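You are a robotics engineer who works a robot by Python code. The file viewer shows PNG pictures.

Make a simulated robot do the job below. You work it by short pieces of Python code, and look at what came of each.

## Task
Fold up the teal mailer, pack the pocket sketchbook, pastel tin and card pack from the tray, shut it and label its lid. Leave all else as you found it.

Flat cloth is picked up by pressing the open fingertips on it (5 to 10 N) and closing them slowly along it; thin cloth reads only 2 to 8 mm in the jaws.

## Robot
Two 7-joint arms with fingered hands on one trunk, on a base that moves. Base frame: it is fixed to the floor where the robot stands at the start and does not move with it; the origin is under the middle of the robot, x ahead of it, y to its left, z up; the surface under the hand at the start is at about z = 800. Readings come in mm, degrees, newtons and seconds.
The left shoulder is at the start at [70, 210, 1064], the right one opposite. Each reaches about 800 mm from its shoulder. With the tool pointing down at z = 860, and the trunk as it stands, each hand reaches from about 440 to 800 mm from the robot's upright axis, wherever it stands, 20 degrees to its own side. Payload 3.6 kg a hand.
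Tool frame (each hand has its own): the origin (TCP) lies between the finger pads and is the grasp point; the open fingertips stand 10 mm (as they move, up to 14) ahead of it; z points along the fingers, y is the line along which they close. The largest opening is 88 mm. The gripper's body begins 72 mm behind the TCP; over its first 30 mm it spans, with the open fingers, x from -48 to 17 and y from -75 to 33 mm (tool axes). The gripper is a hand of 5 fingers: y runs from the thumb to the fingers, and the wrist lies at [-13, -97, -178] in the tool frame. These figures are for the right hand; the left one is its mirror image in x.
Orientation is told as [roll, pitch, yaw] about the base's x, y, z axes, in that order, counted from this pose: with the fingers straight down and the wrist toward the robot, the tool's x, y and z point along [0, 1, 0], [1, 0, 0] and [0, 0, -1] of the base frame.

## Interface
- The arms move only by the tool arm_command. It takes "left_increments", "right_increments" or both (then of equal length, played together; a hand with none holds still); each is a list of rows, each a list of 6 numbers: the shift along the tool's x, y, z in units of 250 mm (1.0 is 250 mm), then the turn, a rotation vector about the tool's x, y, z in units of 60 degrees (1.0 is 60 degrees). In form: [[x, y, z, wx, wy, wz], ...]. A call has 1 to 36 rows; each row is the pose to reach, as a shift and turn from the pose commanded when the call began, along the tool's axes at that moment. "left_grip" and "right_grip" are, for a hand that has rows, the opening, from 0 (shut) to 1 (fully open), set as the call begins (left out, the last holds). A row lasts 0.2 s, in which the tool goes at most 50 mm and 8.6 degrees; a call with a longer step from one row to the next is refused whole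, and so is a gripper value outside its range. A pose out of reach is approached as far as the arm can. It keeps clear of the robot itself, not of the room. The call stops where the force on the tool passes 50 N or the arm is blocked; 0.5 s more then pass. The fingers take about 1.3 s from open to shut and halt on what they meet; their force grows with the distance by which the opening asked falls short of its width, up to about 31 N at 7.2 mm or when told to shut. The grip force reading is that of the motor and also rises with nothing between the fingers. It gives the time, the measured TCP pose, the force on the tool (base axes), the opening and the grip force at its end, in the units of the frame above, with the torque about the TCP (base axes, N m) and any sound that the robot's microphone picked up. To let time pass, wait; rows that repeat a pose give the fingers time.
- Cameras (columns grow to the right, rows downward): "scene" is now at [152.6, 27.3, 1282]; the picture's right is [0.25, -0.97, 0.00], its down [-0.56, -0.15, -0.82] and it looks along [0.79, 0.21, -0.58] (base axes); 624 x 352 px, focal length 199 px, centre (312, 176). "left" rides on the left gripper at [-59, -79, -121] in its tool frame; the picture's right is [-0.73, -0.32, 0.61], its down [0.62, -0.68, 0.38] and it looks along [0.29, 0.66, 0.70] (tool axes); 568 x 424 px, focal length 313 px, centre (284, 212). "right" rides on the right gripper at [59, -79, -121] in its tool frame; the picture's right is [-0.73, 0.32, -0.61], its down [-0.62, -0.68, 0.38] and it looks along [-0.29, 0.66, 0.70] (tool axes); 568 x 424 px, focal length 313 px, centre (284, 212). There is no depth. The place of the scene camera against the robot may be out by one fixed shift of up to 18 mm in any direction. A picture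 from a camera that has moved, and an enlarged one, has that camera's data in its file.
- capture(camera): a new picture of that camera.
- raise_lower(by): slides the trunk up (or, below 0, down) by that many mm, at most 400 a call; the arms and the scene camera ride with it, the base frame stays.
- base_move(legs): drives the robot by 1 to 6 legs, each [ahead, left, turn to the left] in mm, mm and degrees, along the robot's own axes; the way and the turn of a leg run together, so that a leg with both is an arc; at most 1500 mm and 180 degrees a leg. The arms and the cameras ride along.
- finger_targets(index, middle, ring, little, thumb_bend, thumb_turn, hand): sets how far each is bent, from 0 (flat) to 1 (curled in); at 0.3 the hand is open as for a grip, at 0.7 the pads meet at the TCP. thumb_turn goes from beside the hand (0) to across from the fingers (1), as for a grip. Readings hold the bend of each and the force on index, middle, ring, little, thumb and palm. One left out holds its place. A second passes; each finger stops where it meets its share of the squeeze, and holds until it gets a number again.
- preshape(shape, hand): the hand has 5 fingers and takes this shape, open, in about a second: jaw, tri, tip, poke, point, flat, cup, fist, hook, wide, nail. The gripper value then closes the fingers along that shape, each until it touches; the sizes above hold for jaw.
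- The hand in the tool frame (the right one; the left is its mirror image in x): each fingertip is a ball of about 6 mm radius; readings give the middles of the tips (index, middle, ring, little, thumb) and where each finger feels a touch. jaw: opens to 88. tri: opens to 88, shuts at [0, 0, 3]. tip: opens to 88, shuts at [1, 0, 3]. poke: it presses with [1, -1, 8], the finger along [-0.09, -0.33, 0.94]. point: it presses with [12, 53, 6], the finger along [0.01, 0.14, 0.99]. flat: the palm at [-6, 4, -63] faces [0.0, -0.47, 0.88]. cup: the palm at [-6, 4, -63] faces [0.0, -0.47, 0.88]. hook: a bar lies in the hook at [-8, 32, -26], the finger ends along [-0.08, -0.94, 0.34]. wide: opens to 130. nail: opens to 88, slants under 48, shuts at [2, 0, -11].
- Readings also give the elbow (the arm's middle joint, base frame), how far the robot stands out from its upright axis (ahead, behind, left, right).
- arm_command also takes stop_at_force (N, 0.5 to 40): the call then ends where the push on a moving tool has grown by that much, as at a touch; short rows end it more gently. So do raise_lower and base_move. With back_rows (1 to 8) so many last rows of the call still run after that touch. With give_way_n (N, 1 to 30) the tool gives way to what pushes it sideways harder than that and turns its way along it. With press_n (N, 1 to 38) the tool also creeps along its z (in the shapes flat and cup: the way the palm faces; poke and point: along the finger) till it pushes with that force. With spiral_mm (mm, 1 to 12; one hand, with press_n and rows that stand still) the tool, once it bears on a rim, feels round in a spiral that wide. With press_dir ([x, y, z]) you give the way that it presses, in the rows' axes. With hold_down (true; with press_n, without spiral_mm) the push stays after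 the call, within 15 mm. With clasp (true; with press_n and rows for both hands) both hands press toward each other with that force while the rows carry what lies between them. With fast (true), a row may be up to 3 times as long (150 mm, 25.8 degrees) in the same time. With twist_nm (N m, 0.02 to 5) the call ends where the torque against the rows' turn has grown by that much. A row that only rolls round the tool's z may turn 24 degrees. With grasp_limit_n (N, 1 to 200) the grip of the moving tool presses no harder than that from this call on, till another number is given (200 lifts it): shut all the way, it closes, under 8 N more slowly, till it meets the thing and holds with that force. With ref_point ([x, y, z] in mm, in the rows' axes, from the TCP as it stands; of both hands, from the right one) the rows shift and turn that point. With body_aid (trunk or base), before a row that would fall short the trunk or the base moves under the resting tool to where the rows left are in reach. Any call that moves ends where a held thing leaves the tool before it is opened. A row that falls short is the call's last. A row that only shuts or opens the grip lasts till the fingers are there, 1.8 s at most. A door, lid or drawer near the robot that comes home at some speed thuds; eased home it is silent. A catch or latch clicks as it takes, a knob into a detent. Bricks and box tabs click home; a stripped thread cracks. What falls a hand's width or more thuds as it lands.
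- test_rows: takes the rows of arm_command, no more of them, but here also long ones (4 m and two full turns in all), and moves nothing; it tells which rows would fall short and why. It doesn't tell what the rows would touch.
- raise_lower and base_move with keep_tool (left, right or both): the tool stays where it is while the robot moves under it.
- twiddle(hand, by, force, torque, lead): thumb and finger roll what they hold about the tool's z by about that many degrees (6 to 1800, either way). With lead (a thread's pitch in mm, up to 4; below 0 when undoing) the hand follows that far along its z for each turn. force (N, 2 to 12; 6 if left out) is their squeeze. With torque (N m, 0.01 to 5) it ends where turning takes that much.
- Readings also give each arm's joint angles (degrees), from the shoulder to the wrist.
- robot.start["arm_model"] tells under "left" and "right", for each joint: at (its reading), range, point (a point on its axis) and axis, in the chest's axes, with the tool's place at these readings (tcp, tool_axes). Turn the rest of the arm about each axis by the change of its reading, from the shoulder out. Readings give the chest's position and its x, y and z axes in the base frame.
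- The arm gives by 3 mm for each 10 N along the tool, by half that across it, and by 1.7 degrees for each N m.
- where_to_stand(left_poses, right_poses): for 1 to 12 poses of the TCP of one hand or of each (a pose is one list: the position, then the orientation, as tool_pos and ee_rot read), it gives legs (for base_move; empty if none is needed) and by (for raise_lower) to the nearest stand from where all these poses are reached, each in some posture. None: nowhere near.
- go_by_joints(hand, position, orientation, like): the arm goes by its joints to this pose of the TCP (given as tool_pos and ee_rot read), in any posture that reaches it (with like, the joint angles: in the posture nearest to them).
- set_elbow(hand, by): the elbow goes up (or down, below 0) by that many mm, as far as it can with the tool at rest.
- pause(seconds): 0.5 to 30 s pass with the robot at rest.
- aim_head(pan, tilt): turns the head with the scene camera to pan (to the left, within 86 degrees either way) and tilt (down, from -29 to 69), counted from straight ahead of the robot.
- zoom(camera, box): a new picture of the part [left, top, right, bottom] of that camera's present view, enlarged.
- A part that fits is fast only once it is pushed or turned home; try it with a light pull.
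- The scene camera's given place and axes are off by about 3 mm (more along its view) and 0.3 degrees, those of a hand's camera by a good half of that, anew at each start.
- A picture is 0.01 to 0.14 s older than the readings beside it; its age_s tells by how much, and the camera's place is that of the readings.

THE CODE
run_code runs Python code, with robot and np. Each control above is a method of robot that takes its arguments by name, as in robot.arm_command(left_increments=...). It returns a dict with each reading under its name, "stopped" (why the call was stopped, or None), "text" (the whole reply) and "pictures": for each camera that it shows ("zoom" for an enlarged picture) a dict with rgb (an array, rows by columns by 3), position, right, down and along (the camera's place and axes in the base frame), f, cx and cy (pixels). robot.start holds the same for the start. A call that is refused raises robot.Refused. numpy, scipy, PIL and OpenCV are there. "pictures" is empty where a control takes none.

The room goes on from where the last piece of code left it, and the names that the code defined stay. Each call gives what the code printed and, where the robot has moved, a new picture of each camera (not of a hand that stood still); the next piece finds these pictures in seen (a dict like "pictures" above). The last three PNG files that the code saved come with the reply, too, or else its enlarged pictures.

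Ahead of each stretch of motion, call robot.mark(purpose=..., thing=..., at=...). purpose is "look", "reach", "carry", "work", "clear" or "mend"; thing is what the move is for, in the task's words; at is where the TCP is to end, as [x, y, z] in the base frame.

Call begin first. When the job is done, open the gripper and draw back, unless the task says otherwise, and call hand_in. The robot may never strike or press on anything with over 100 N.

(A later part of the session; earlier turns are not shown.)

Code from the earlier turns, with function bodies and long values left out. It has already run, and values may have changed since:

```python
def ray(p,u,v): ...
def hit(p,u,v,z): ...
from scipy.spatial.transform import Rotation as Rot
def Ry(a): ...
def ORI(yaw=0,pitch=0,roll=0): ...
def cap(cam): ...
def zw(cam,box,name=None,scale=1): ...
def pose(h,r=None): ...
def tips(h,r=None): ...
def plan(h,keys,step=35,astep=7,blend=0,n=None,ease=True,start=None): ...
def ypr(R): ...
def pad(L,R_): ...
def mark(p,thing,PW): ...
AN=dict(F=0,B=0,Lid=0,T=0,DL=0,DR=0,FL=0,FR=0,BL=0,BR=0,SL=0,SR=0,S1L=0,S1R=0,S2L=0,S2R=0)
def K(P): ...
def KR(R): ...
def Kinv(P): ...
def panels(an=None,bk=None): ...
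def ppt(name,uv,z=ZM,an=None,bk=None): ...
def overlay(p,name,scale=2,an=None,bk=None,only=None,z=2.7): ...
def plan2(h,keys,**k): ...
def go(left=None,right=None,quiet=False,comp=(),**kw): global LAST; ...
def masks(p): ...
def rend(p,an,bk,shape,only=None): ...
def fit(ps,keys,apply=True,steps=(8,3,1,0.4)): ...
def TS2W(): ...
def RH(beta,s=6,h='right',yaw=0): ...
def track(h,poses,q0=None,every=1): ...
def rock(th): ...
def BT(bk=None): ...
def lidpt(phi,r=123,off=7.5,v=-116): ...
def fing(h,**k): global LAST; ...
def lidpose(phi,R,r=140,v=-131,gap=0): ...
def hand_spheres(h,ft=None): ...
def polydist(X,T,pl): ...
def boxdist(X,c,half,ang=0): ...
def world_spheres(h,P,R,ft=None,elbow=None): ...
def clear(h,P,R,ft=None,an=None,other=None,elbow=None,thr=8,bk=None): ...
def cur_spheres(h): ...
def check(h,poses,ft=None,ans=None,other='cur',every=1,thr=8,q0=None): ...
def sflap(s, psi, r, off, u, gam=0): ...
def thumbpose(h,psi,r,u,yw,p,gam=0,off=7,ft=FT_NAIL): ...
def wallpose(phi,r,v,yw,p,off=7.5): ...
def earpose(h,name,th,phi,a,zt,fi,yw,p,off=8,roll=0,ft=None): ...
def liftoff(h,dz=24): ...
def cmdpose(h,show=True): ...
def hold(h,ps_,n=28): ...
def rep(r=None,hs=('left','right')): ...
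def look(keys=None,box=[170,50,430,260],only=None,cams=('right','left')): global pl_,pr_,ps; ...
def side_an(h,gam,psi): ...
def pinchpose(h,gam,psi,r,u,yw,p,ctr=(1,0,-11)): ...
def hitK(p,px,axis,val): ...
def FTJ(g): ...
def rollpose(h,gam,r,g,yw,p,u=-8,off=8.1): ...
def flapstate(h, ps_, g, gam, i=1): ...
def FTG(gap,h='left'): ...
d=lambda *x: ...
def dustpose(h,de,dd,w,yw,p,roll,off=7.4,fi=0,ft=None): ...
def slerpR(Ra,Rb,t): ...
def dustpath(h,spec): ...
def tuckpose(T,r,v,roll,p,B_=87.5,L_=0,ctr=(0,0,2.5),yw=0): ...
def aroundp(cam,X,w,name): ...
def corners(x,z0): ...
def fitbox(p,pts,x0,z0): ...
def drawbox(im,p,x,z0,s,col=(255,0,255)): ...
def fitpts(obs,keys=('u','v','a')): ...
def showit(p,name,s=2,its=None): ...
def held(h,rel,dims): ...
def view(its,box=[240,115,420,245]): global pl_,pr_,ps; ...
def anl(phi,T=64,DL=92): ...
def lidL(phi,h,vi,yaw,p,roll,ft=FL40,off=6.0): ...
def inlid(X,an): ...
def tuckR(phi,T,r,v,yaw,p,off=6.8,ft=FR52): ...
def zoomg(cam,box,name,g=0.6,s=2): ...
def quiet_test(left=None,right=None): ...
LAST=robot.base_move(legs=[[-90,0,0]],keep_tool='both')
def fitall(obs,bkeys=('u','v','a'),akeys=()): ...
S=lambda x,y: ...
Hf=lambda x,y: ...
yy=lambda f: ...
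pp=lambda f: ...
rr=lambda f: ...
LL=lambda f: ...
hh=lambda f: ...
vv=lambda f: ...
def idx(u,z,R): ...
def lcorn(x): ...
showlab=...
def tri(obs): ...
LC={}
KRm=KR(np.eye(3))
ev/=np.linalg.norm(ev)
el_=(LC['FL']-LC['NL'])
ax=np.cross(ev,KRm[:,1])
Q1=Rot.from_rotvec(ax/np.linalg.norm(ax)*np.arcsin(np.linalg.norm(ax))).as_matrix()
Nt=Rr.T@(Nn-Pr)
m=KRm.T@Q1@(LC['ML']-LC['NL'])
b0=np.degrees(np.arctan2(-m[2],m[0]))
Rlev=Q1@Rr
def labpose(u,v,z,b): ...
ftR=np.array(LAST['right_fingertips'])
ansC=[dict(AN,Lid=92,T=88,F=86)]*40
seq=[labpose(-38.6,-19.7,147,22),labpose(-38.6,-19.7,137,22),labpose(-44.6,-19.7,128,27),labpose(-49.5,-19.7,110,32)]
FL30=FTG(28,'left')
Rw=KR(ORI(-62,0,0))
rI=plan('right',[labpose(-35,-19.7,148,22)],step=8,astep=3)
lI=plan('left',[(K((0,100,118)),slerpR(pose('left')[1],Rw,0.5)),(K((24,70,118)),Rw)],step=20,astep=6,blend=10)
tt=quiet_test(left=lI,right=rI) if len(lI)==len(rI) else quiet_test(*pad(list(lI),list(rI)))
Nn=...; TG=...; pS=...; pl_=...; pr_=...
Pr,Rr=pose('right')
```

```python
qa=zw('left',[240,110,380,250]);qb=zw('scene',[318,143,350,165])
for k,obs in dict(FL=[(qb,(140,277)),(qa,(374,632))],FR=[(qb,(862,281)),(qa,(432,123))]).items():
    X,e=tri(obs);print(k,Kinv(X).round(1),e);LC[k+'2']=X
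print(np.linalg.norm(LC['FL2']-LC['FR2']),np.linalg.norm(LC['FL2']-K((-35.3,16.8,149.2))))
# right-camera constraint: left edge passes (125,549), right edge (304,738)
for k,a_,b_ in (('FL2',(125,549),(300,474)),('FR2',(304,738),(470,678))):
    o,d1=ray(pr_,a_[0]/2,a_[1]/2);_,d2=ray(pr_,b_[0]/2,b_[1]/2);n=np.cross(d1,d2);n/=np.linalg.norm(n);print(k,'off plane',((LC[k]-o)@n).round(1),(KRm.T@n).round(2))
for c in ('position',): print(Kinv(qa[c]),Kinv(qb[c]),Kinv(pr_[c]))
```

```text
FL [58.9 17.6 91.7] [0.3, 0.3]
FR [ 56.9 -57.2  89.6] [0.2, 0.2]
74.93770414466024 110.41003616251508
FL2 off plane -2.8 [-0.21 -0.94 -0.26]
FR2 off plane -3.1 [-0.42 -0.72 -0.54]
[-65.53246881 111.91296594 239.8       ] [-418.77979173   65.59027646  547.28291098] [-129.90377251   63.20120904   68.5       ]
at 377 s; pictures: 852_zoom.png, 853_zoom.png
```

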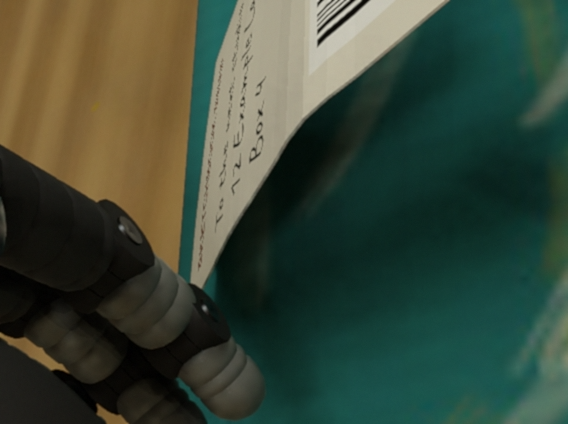

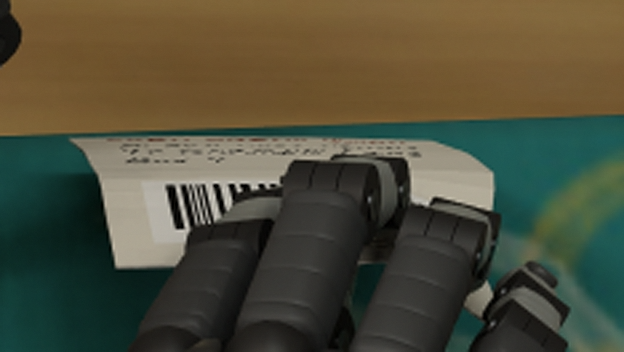

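```python
ks=[labpose(-33.8,-21.3,133,22),labpose(-43,-21.3,121,26),labpose(-49,-21.3,108.5,31)]
rJ=plan('right',ks,step=7,astep=3)
print(len(rJ),quiet_test(right=rJ))
mark('carry','label',ks[-1][0])
go(right=rJ)
Pr,Rr=pose('right');print(Kinv(Pr+Rr@Nt),LAST['right_fingertips'],LAST.get('right_touch'))
pS=zw('scene',[300,140,380,200]);pl_=cap('left')
for p,n in ((pS,'a1.png'),(pl_,'a2.png')): showlab(p,n,[TG])
```

```text
8 every row is in reach
t 379.2 stopped: None
  right P [-77.9  41.3 103.7] ypr [ 29.4  69.4 -46.4] F [-0.8  0.4  0.5] gap 0.1 ff [11.3, 6.0, 0.0, 0.0, 17.3, 0.1] q [   4    9  -44   99 -104  -56   82]
[-48.56712679 -20.48171672 109.24325431] [[7.1, 3.9, 4.2], [-7.8, 3.6, 2.7], [-22.7, -0.6, -2.9], [-35.6, 0.6, -9.9], [1.5, -3.7, 1.0]] [[6.7, 1.3, 3.5], [-8.1, 0.3, 2.2], None, None, [2.1, 1.4, 2.4]]
at 379 s; pictures: scene, right, a1.png, a2.png
```

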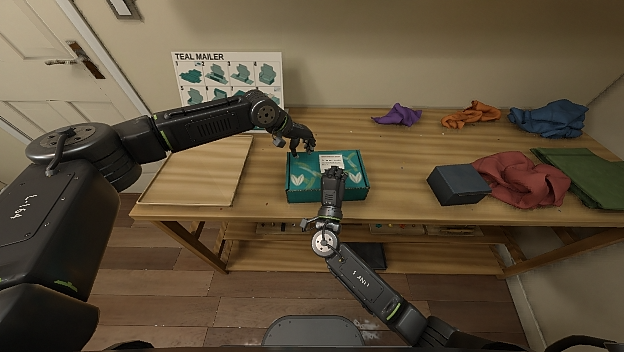

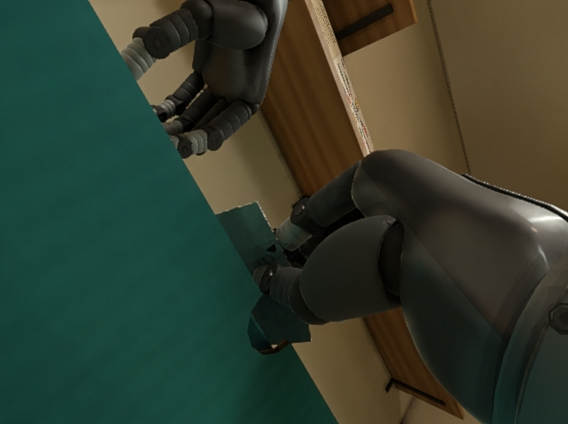

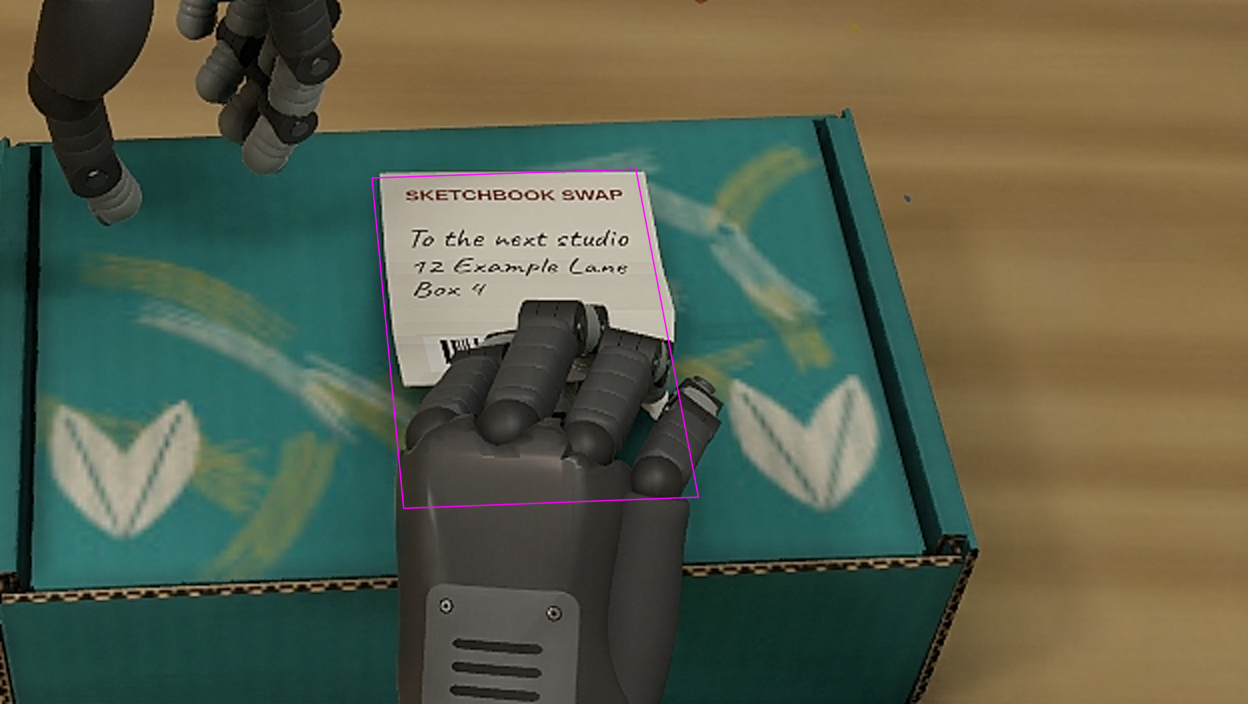

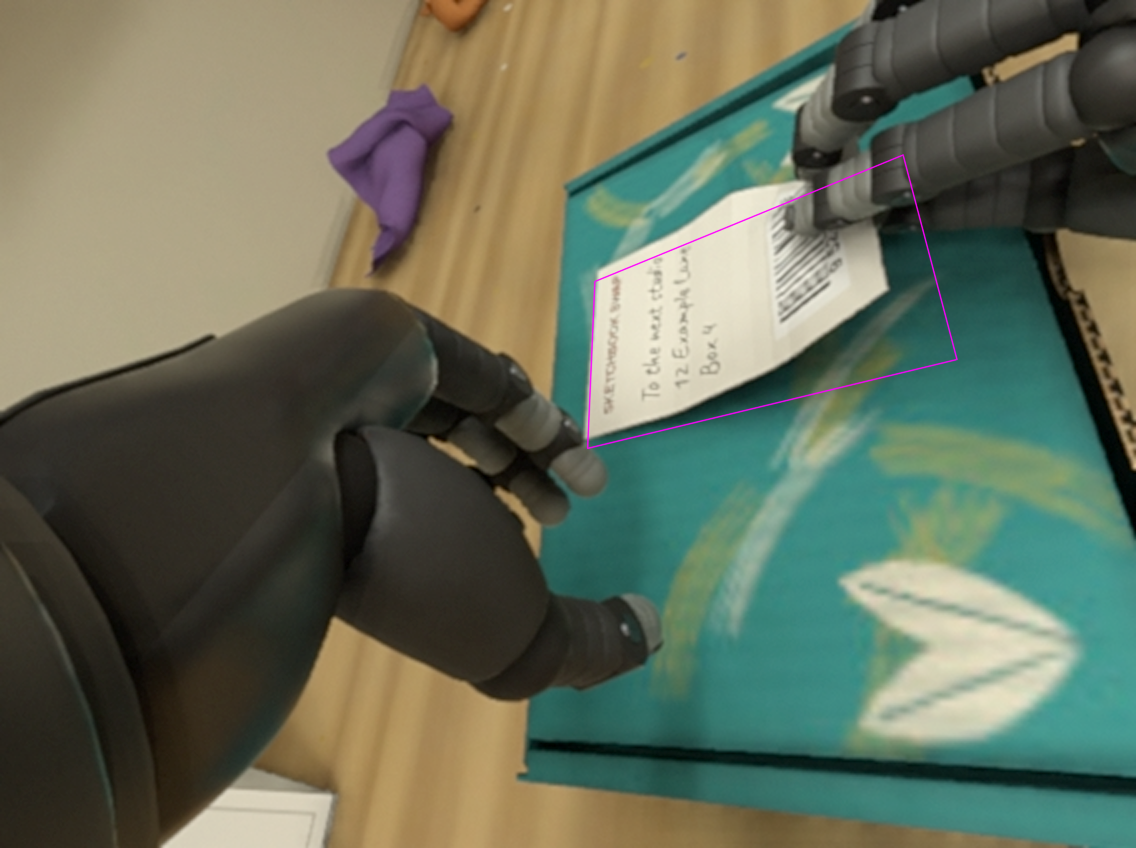

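```python
lK=plan('left',[(K((38,-12,103)),Rw),(K((39,-21,88)),Rw)],step=22,blend=12)
print(quiet_test(left=lK))
check('left',lK,ans=ansC,other='cur',thr=12)
mark('work','label',K((39,-21,83)))
go(left=lK,comp=['left'],quiet=True)
P0,R0_=pose('left')
go(left=[(K((39,-21,84.5)),Rw)]+[(K((39,-21,82.5)),Rw)]*4,press_n=8,hold_down=True,comp=['left']);rep(hs=['right'])
print(LAST.get('left_touch'),Kinv(tips('left')).round(1))
pS=zw('scene',[300,140,380,200]);pl_=cap('left')
for p,n in ((pS,'a1.png'),(pl_,'a2.png')): showlab(p,n,[TG])
```

```text
every row is in reach
0 [-17. 127. 117.] q [ 80  29 -88  83  86 -50  -6]  []
1 [-13. 108. 113.] q [ 80  26 -87  80  85 -50  -5]  []
2 [ -8.  89. 109.] q [ 79  22 -87  77  84 -50  -5]  []
3 [ -4.  70. 105.] q [ 79  18 -87  74  83 -50  -5]  []
4 [-0. 53. 96.] q [ 78  15 -87  70  82 -49  -6]  ['Lid-tip1 12']
5 [ 1. 48. 88.] q [ 77  14 -86  68  81 -49  -6]  ['B-tip2 11', 'Lid-tip1 4', 'Lid-tip0 5', 'Lid-tip4 5']
cmd offset left [-0.2  0.6 -1.2]
cmd offset left [-0.2  0.3 -1.6]
t 383.1 stopped: None
  left P [ 0.8 47.4 84.4] ypr [-58.2  -0.    0.2] F [-1.5 -1.1  8.1] gap 27.7 ff [1.4, 4.3, 0.1, 0.0, 1.7, 0.0] q [ 80  14 -92  69  84 -45  -4]
   > left_still pressing with: 8
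t 383.1 stopped: None
  right P [-78.2  40.8 103.9] ypr [ 29.3  69.4 -46.4] F [ 0.6  0.9 -1.1] gap 0.1 ff [10.7, 6.5, 0.0, 0.1, 17.2, 0.0] q [   4    8  -44   99 -104  -56   82]
   > left_still pressing with: 8
[[-7.7, 21.1, 9.5], [8.8, 18.1, 10.3], None, None, [-2.6, -23.1, 9.8]] [[ 44.1 -42.4  81.4]
 [ 57.  -35.2  82. ]
 [ 70.  -29.9  84.9]
 [ 81.2 -24.9  95.9]
 [ 29.3  -4.5  81.8]]
at 383 s; pictures: scene, left, a1.png, a2.png
```

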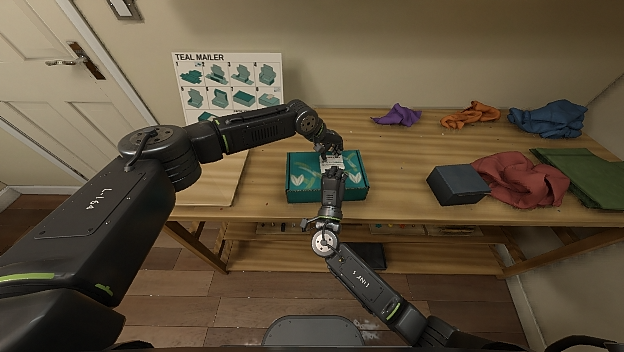

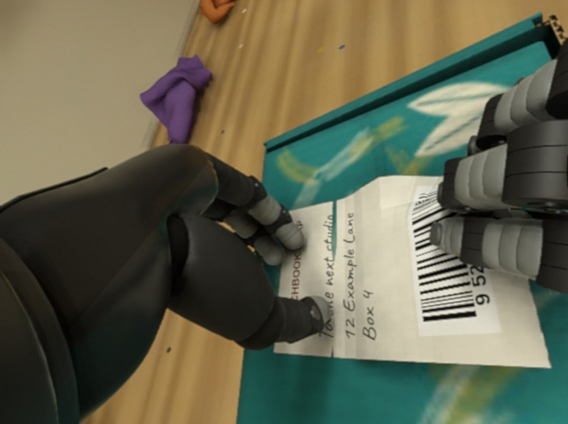

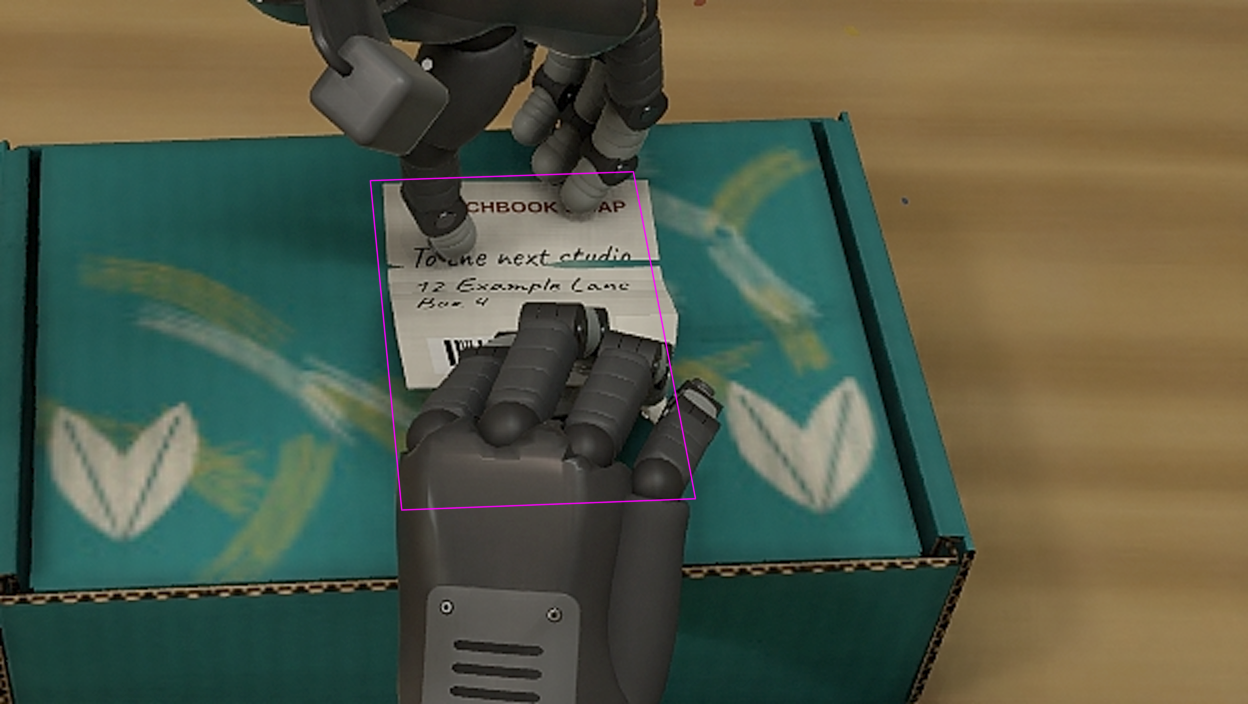

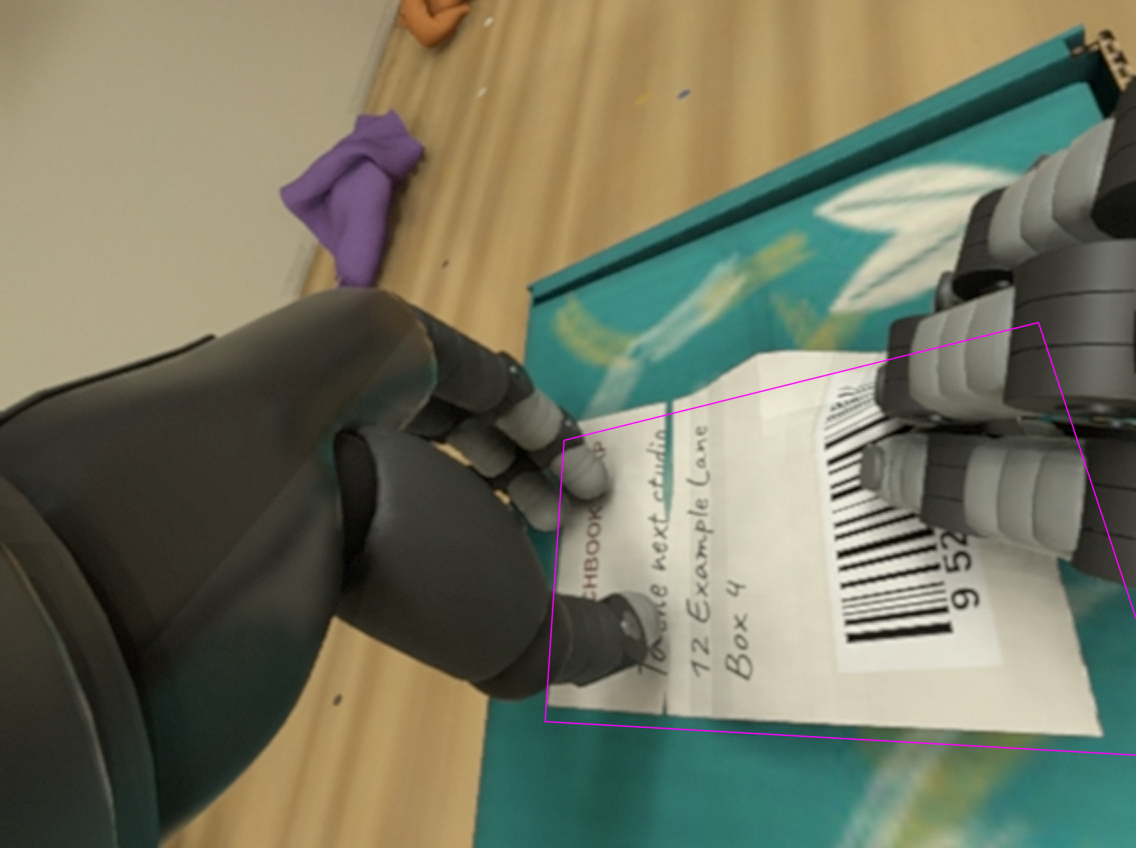

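```python
Pr,Rr=pose('right')
bk=d(-np.cos(np.radians(30)),0,np.sin(np.radians(30)))
Rpark=ORI(-10,62,0)
rK=[(Pr,Rr)]*3+[(Pr+bk*7+[0,0,1],Rr),(Pr+bk*20+[0,0,2],Rr)]+plan('right',[(Pr+bk*55+[0,0,4],Rr),((-160,-50,135),slerpR(Rr,Rpark,0.5)),((-170,-190,130),Rpark)],step=35,blend=20,start=(Pr+bk*20+[0,0,2],Rr))
check('right',rK,ft=FTG(14,'right'),ans=ansC,other='cur',thr=14)
tt=quiet_test(right=rK);print(tt)
if 'every row' in tt:
    mark('clear','label',rK[-1][0])
    go(right=rK,right_grip=0.16);rep(hs=['left'])
    pS=zw('scene',[300,140,380,200]);pl_=cap('left')
    for p,n in ((pS,'a1.png'),(pl_,'a2.png')): showlab(p,n,[TG])
```

```text
0 [-78.  41. 104.] q [   3    8  -43   99 -105  -54   83]  ['F-th 7', 'Lid-th 6', 'Lid-tip4 13', 'T-th 10']
1 [-78.  41. 104.] q [   3    8  -43   99 -105  -54   83]  ['F-th 7', 'Lid-th 6', 'Lid-tip4 13', 'T-th 10']
2 [-78.  41. 104.] q [   3    8  -43   99 -105  -54   83]  ['F-th 7', 'Lid-th 6', 'Lid-tip4 13', 'T-th 10']
3 [-84.  40. 108.] q [   2    8  -43  100 -104  -54   82]  ['F-th 9', 'Lid-th 11', 'T-th 13']
4 [-95.  40. 116.] q [   1    8  -43  104 -104  -54   80]  []
5 [-111.   39.  126.] q [  -2    9  -43  108 -104  -53   77]  []
6 [-133.   19.  135.] q [  -7   11  -41  115 -102  -52   75]  []
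7 [-145.  -12.  135.] q [-12  15 -37 121 -98 -49  77]  []
8 [-157.  -43.  135.] q [-16  18 -33 127 -94 -47  78]  []
9 [-162.  -76.  134.] q [-20  22 -27 130 -89 -45  81]  []
10 [-164. -109.  133.] q [-24  26 -21 132 -84 -43  84]  []
11 [-167. -142.  132.] q [-27  30 -14 134 -80 -40  88]  []
12 [-169. -175.  131.] q [-32  28  -5 134 -76 -33  91]  []
13 [-170. -190.  130.] q [-33  21   3 134 -72 -23  88]  []
every row is in reach
t 387.3 stopped: None
  right P [-171.4 -189.6  128.8] ypr [-9.8 62.2  0.1] F [-0.1  0.1 -0.3] gap 12.0 ff [0.0, 0.1, 0.0, 0.0, 0.0, 0.0] q [-31  50 -14 134 -74 -53 103]
   > left_still pressing with: 8
t 387.3 stopped: None
  left P [ 1.2 47.2 84.6] ypr [-58.1   0.    0.5] F [ 0.2 -0.   7.6] gap 27.7 ff [0.0, 7.7, 0.1, 0.0, 0.3, 0.1] q [ 80  14 -92  69  84 -45  -4]
   > left_still pressing with: 8
at 387 s; pictures: scene, right, a1.png, a2.png
```

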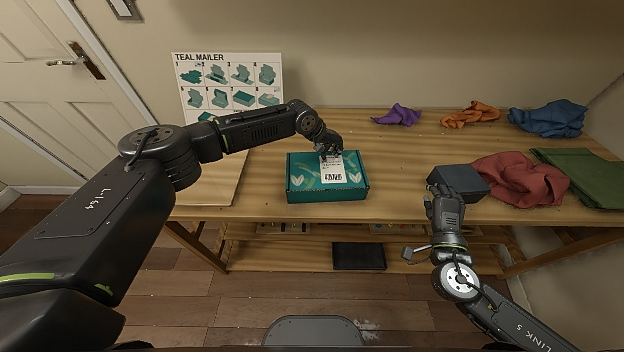

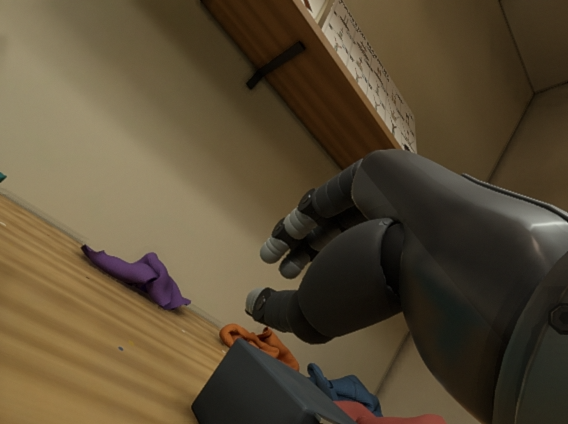

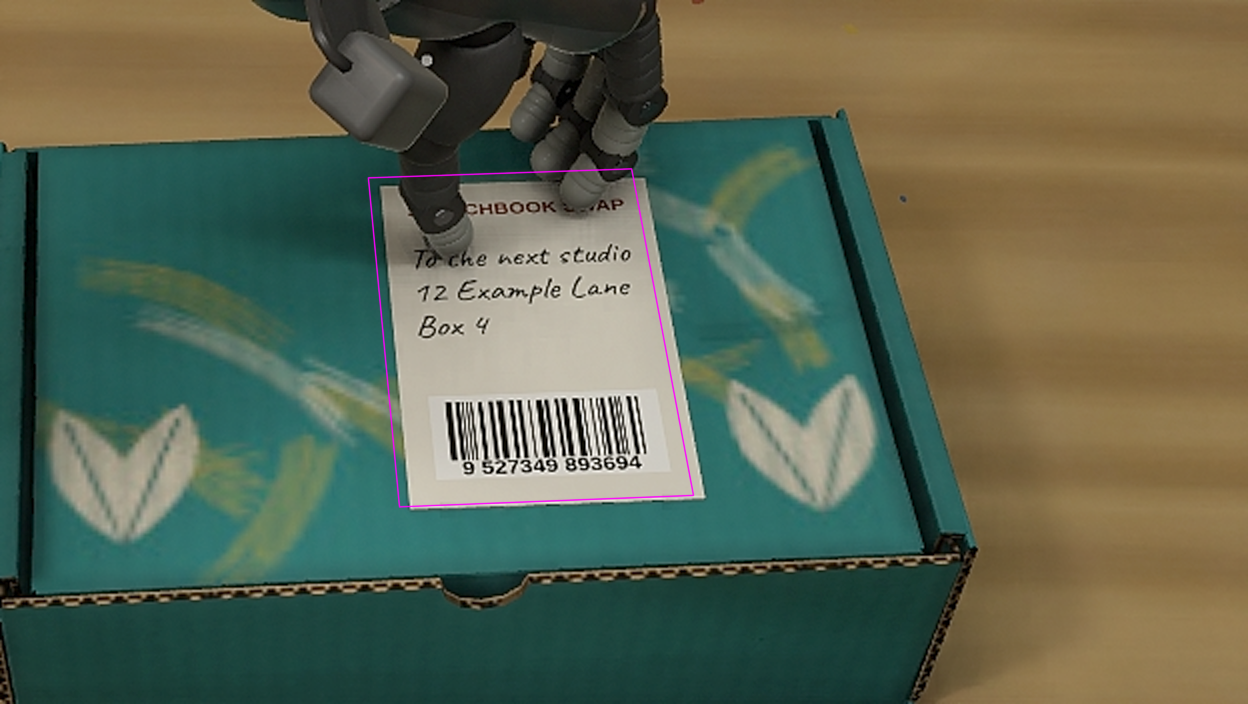

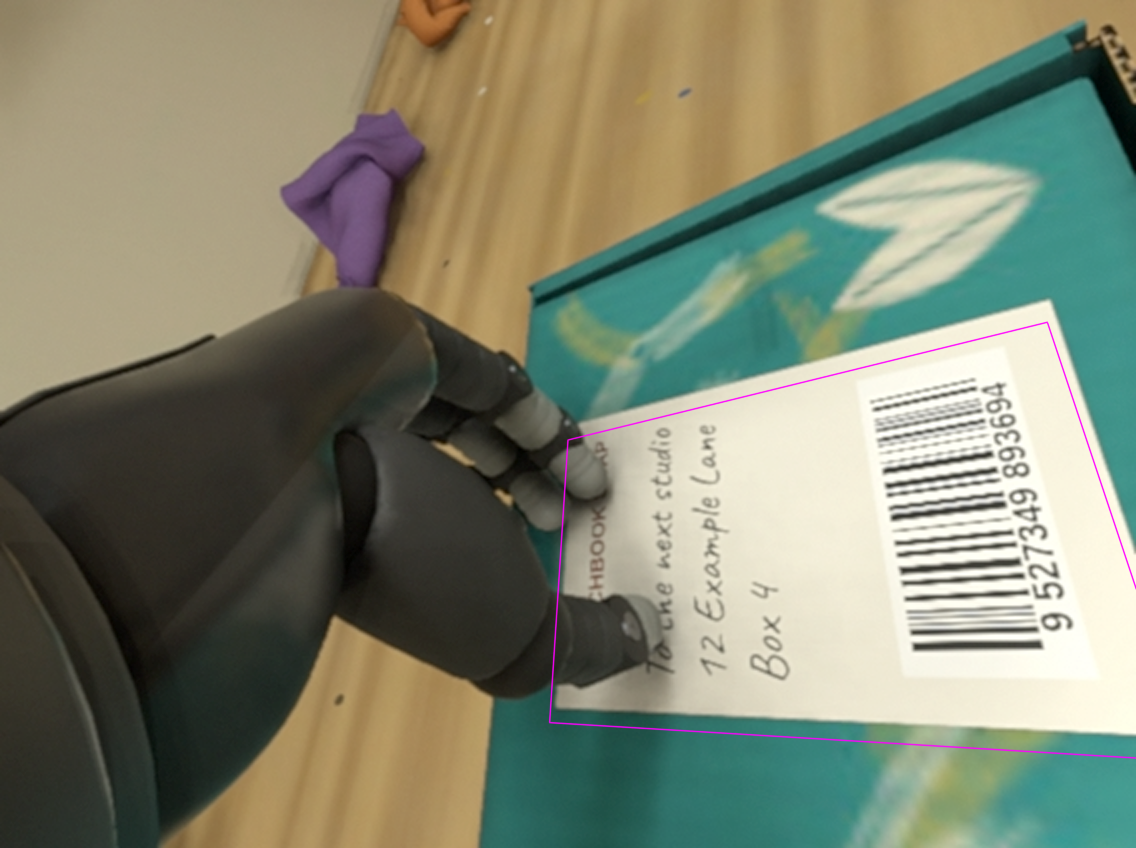

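```python
def wp(u,v,yaw,p=0.0,z0=None):
    return (K((u,v,ZW+(u-39)*0.035)),KR(Ry(-2)@ORI(yaw,p,0)))
P0,R0_=pose('left');ZW=Kinv(P0)[2];print(Kinv(P0))
full=[wp(37,-19,-66),wp(26,-16,-72),wp(0,-15,-80),wp(-48,-15,-85),wp(-48,-30,-85),wp(40,-30,-85)]
check('left',full,ans=ansC,other='cur',thr=6);print(quiet_test(left=plan('left',full,step=20)))
mark('work','label',full[-1][0])
go(left=[wp(39,-21,-62),wp(38,-20,-64),wp(35,-18.5,-67),wp(30,-17,-70),wp(26,-16,-72)],press_n=10,hold_down=True)
print(LAST.get('left_touch'),Kinv(tips('left')).round(1))
pS=zw('scene',[300,140,380,200]);pl_=cap('left')
for p,n in ((pS,'a1.png'),(pl_,'a2.png')): showlab(p,n,[TG])
```

```text
[ 39.45440221 -22.18180247  84.6       ]
0 [-1. 50. 85.] q [ 75  14 -85  69  82 -48 -12]  ['Lid-tip4 1', 'Lid-tip0 2', 'Lid-tip1 3']
1 [-13.  53.  84.] q [ 75  15 -85  70  87 -49 -20]  ['Lid-tip4 1', 'Lid-tip0 2', 'Lid-tip1 3']
2 [-39.  52.  83.] q [ 76  18 -86  74  91 -50 -26]  ['Lid-tip4 1', 'Lid-tip0 2', 'Lid-tip1 3']
3 [-87.  49.  82.] q [ 76  22 -89  86  88 -49 -22]  ['Lid-tip4 1', 'Lid-tip0 2', 'Lid-tip1 3']
4 [-86.  34.  82.] q [ 76  19 -89  84  88 -49 -22]  ['Lid-tip4 1', 'Lid-tip0 2', 'Lid-tip1 3']
5 [ 2. 39. 85.] q [ 76   7 -84  53 101 -56 -46]  ['Lid-tip4 1', 'Lid-tip0 2', 'Lid-tip1 3']
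every row is in reach
t 388.9 stopped: None
  left P [-12.   52.6  84.7] ypr [-68.5   0.5   1.8] F [1.1 0.1 9.1] gap 31.6 ff [0.6, 5.0, 0.1, 0.1, 3.4, 0.0] q [ 78  16 -89  70  90 -47 -19]
   > left_still pressing with: 10
[[-7.3, 21.5, 10.6], [6.9, 21.1, 10.1], None, None, [-2.3, -24.8, 10.4]] [[ 28.  -37.1  81.7]
 [ 42.3 -35.2  82.4]
 [ 55.6 -29.3  86. ]
 [ 67.1 -26.4  97.4]
 [ 20.9   5.2  82.3]]
at 389 s; pictures: scene, left, a1.png, a2.png
```

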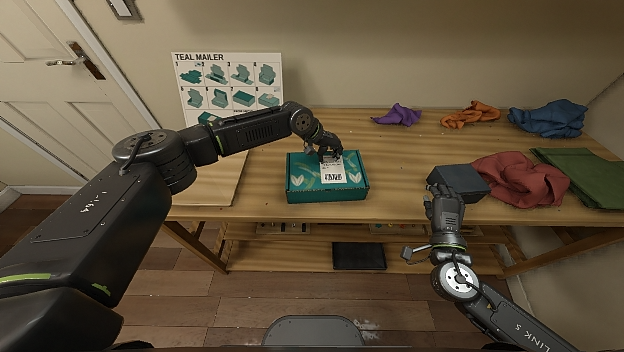

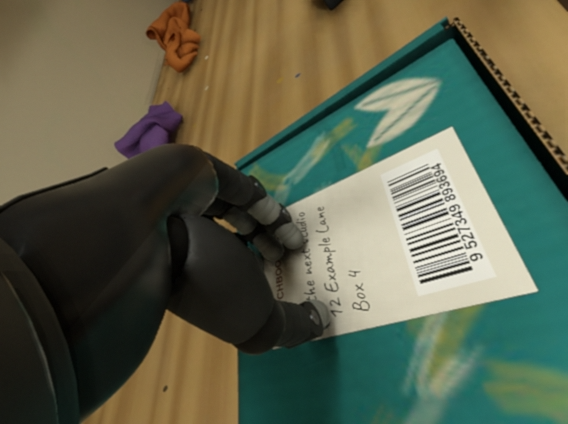

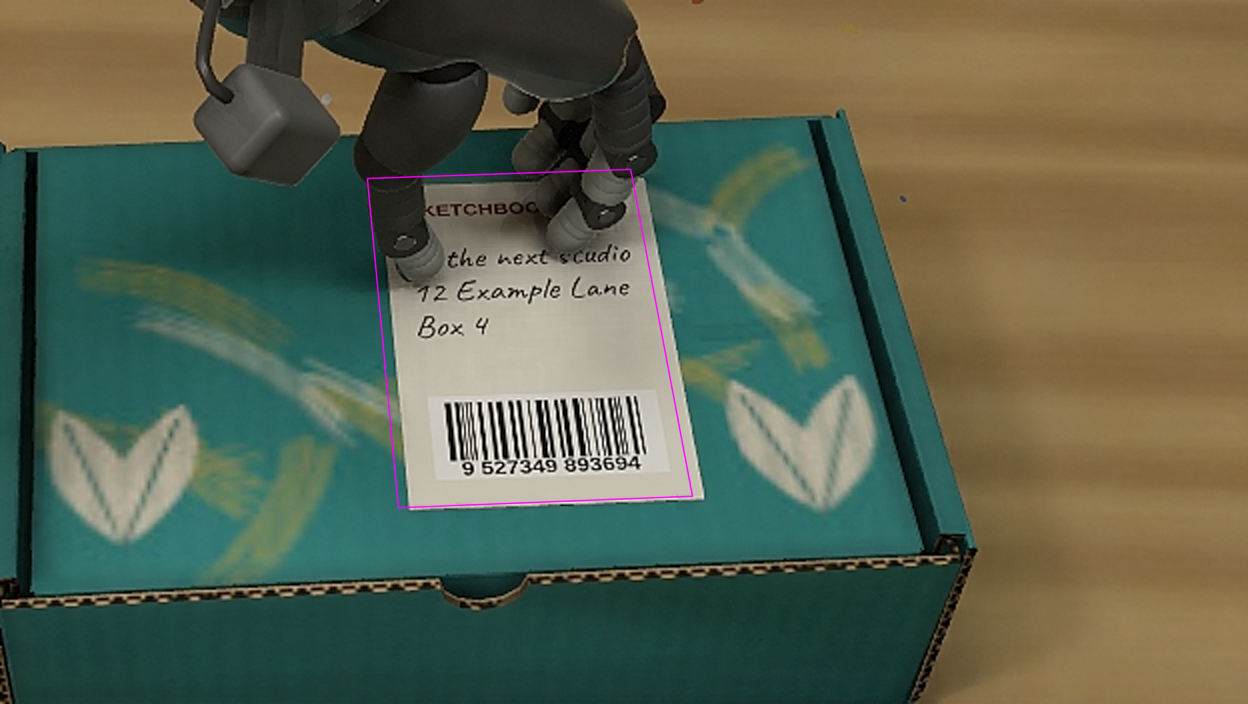

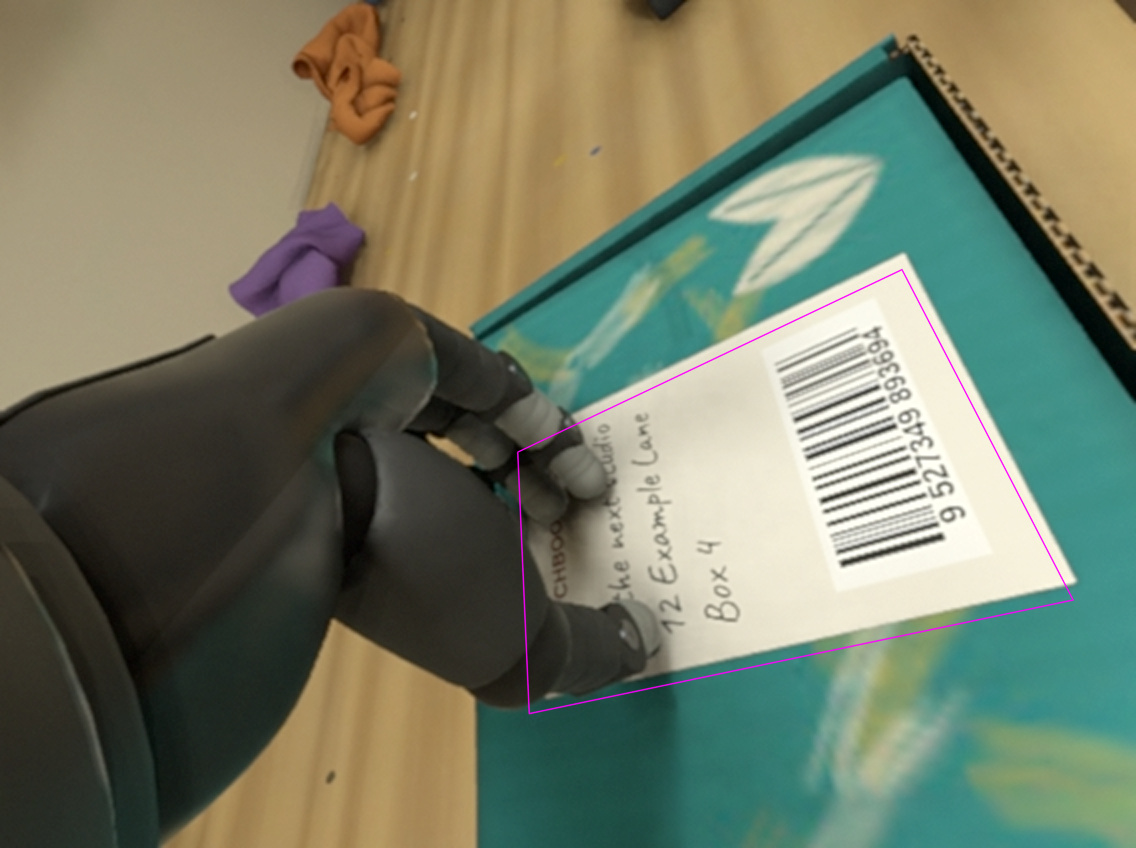

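```python
P0,R0_=pose('left');ZW=Kinv(P0)[2]+13*0.035
ks=[wp(0,-16,-80,0.2),wp(-46,-16,-86,0.2),wp(-46,-30,-86,0.2),wp(39,-30,-84,0.2),wp(39,-17,-80,0.2)]
lW=plan('left',ks,step=8,astep=4,blend=5)
print(len(lW),quiet_test(left=lW))
go(left=lW,press_n=11,hold_down=True)
print(LAST.get('left_touch'),Kinv(tips('left')).round(1))
pS=zw('scene',[300,140,380,200]);pl_=cap('left')
for p,n in ((pS,'a1.png'),(pl_,'a2.png')): showlab(p,n,[TG])
```

```text
24 every row is in reach
t 389.7 stopped: stopped in row 2 (left hand): the held thing left the tool; the commanded pose is now the measured one
  left P [-13.8  53.1  84.9] ypr [-68.8   0.6   1.3] F [-1.   0.9  4. ] gap 28.5 ff [2.7, 0.5, 0.0, 0.0, 0.8, 0.0] q [ 78  16 -89  71  90 -47 -19]
   > stopped in row 2 (left hand): the held thing left the tool; the commanded pose is now the measured one
[[-8.2, 22.1, 9.9], [6.5, 19.0, 9.7], None, None, [-3.1, -24.7, 9.2]] [[ 26.3 -36.8  82.7]
 [ 39.7 -31.3  82. ]
 [ 53.8 -28.8  86.1]
 [ 65.4 -25.9  97.3]
 [ 18.2   5.8  83.4]]
at 390 s; pictures: scene, a1.png, a2.png
```

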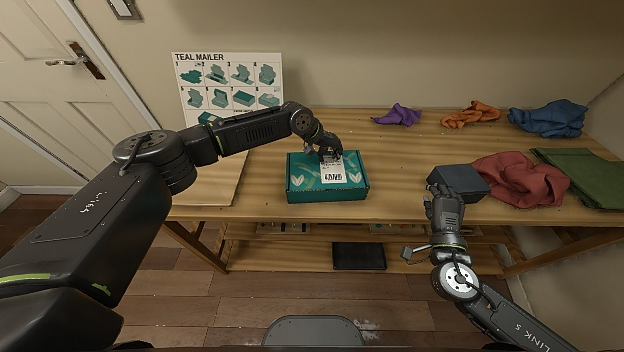

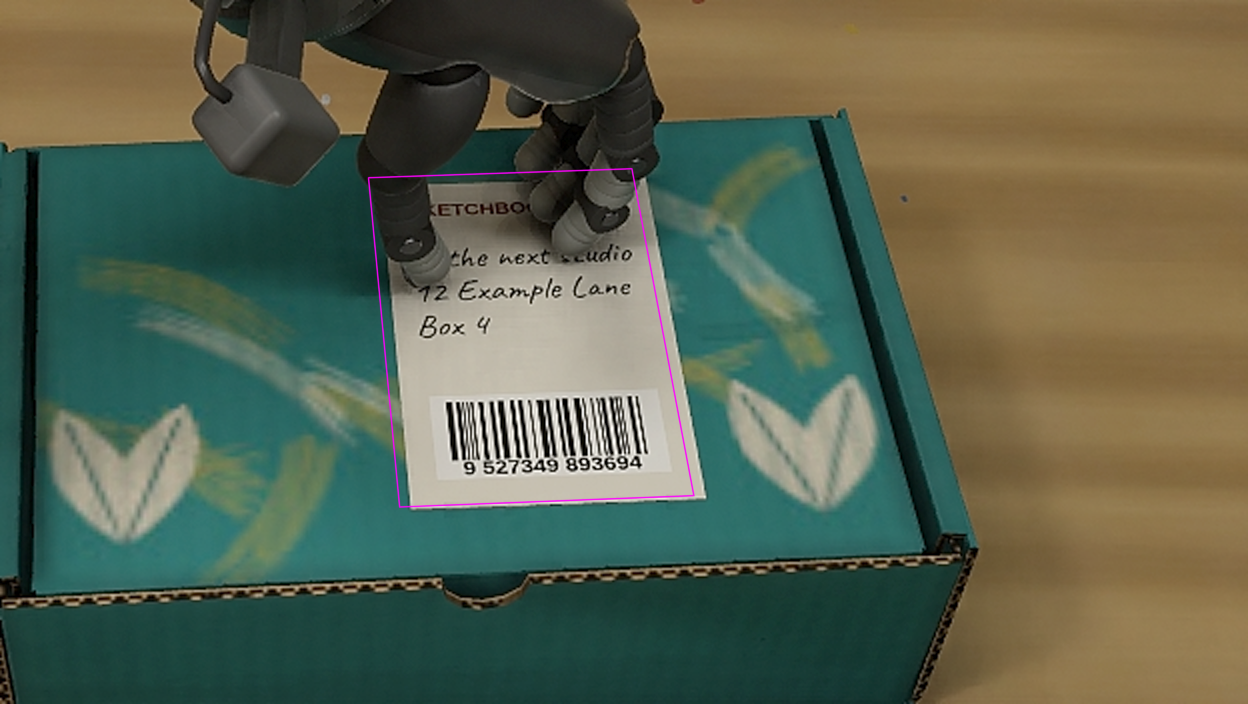

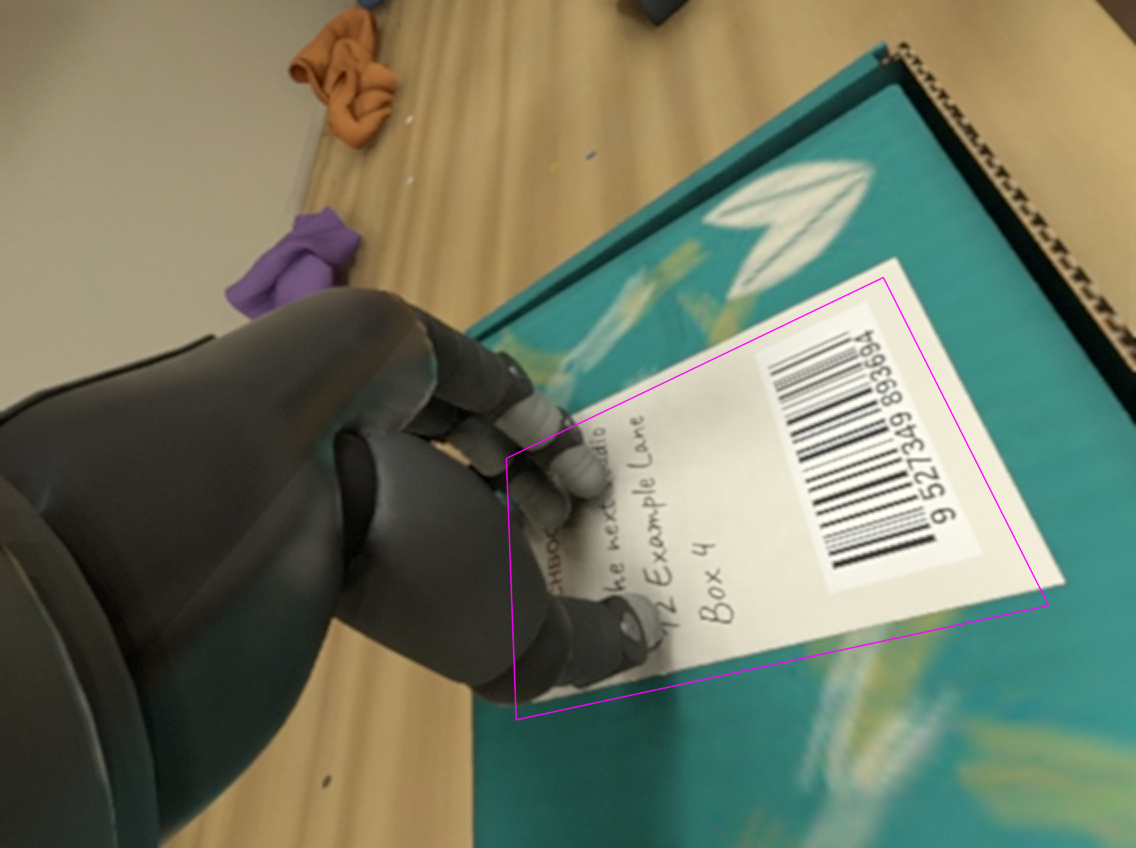

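```python
P0,R0_=pose('left');k0=Kinv(P0)
w2=lambda u,v:(K((u,v,k0[2]-1.5+(u-k0[0])*0.035)),R0_)
lW=[w2(k0[0],k0[1])]*2+plan('left',[w2(10,-18),w2(-49,-18),w2(-49,-31),w2(40,-31),w2(42,-18)],step=8,blend=5,start=w2(k0[0],k0[1]))
print(len(lW),quiet_test(left=lW))
go(left=lW,press_n=11,left_grip=0.26)
print(LAST.get('left_touch'),Kinv(tips('left')).round(1),LAST['left_finger_force'])
pS=zw('scene',[300,140,380,200]);pl_=cap('left')
for p,n in ((pS,'a1.png'),(pl_,'a2.png')): showlab(p,n,[TG])
```

```text
27 every row is in reach
t 395.5 stopped: None
  left P [ 4.6 47.8 85.2] ypr [-69.    1.    1.5] F [-1.7 -4.8 11.3] gap 34.2 ff [1.0, 6.0, 0.0, 0.0, 3.6, 0.0] q [ 76  13 -85  63  90 -50 -25]
[[-7.8, 24.7, 10.1], [7.1, 24.9, 11.2], None, None, [-3.7, -22.9, 10.2]] [[ 46.3 -46.2  82.5]
 [ 58.6 -43.   81.8]
 [ 71.5 -37.7  85.7]
 [ 83.9 -34.8  97.4]
 [ 36.7  -1.5  82.2]] 0.1
at 396 s; pictures: scene, left, a1.png, a2.png
```

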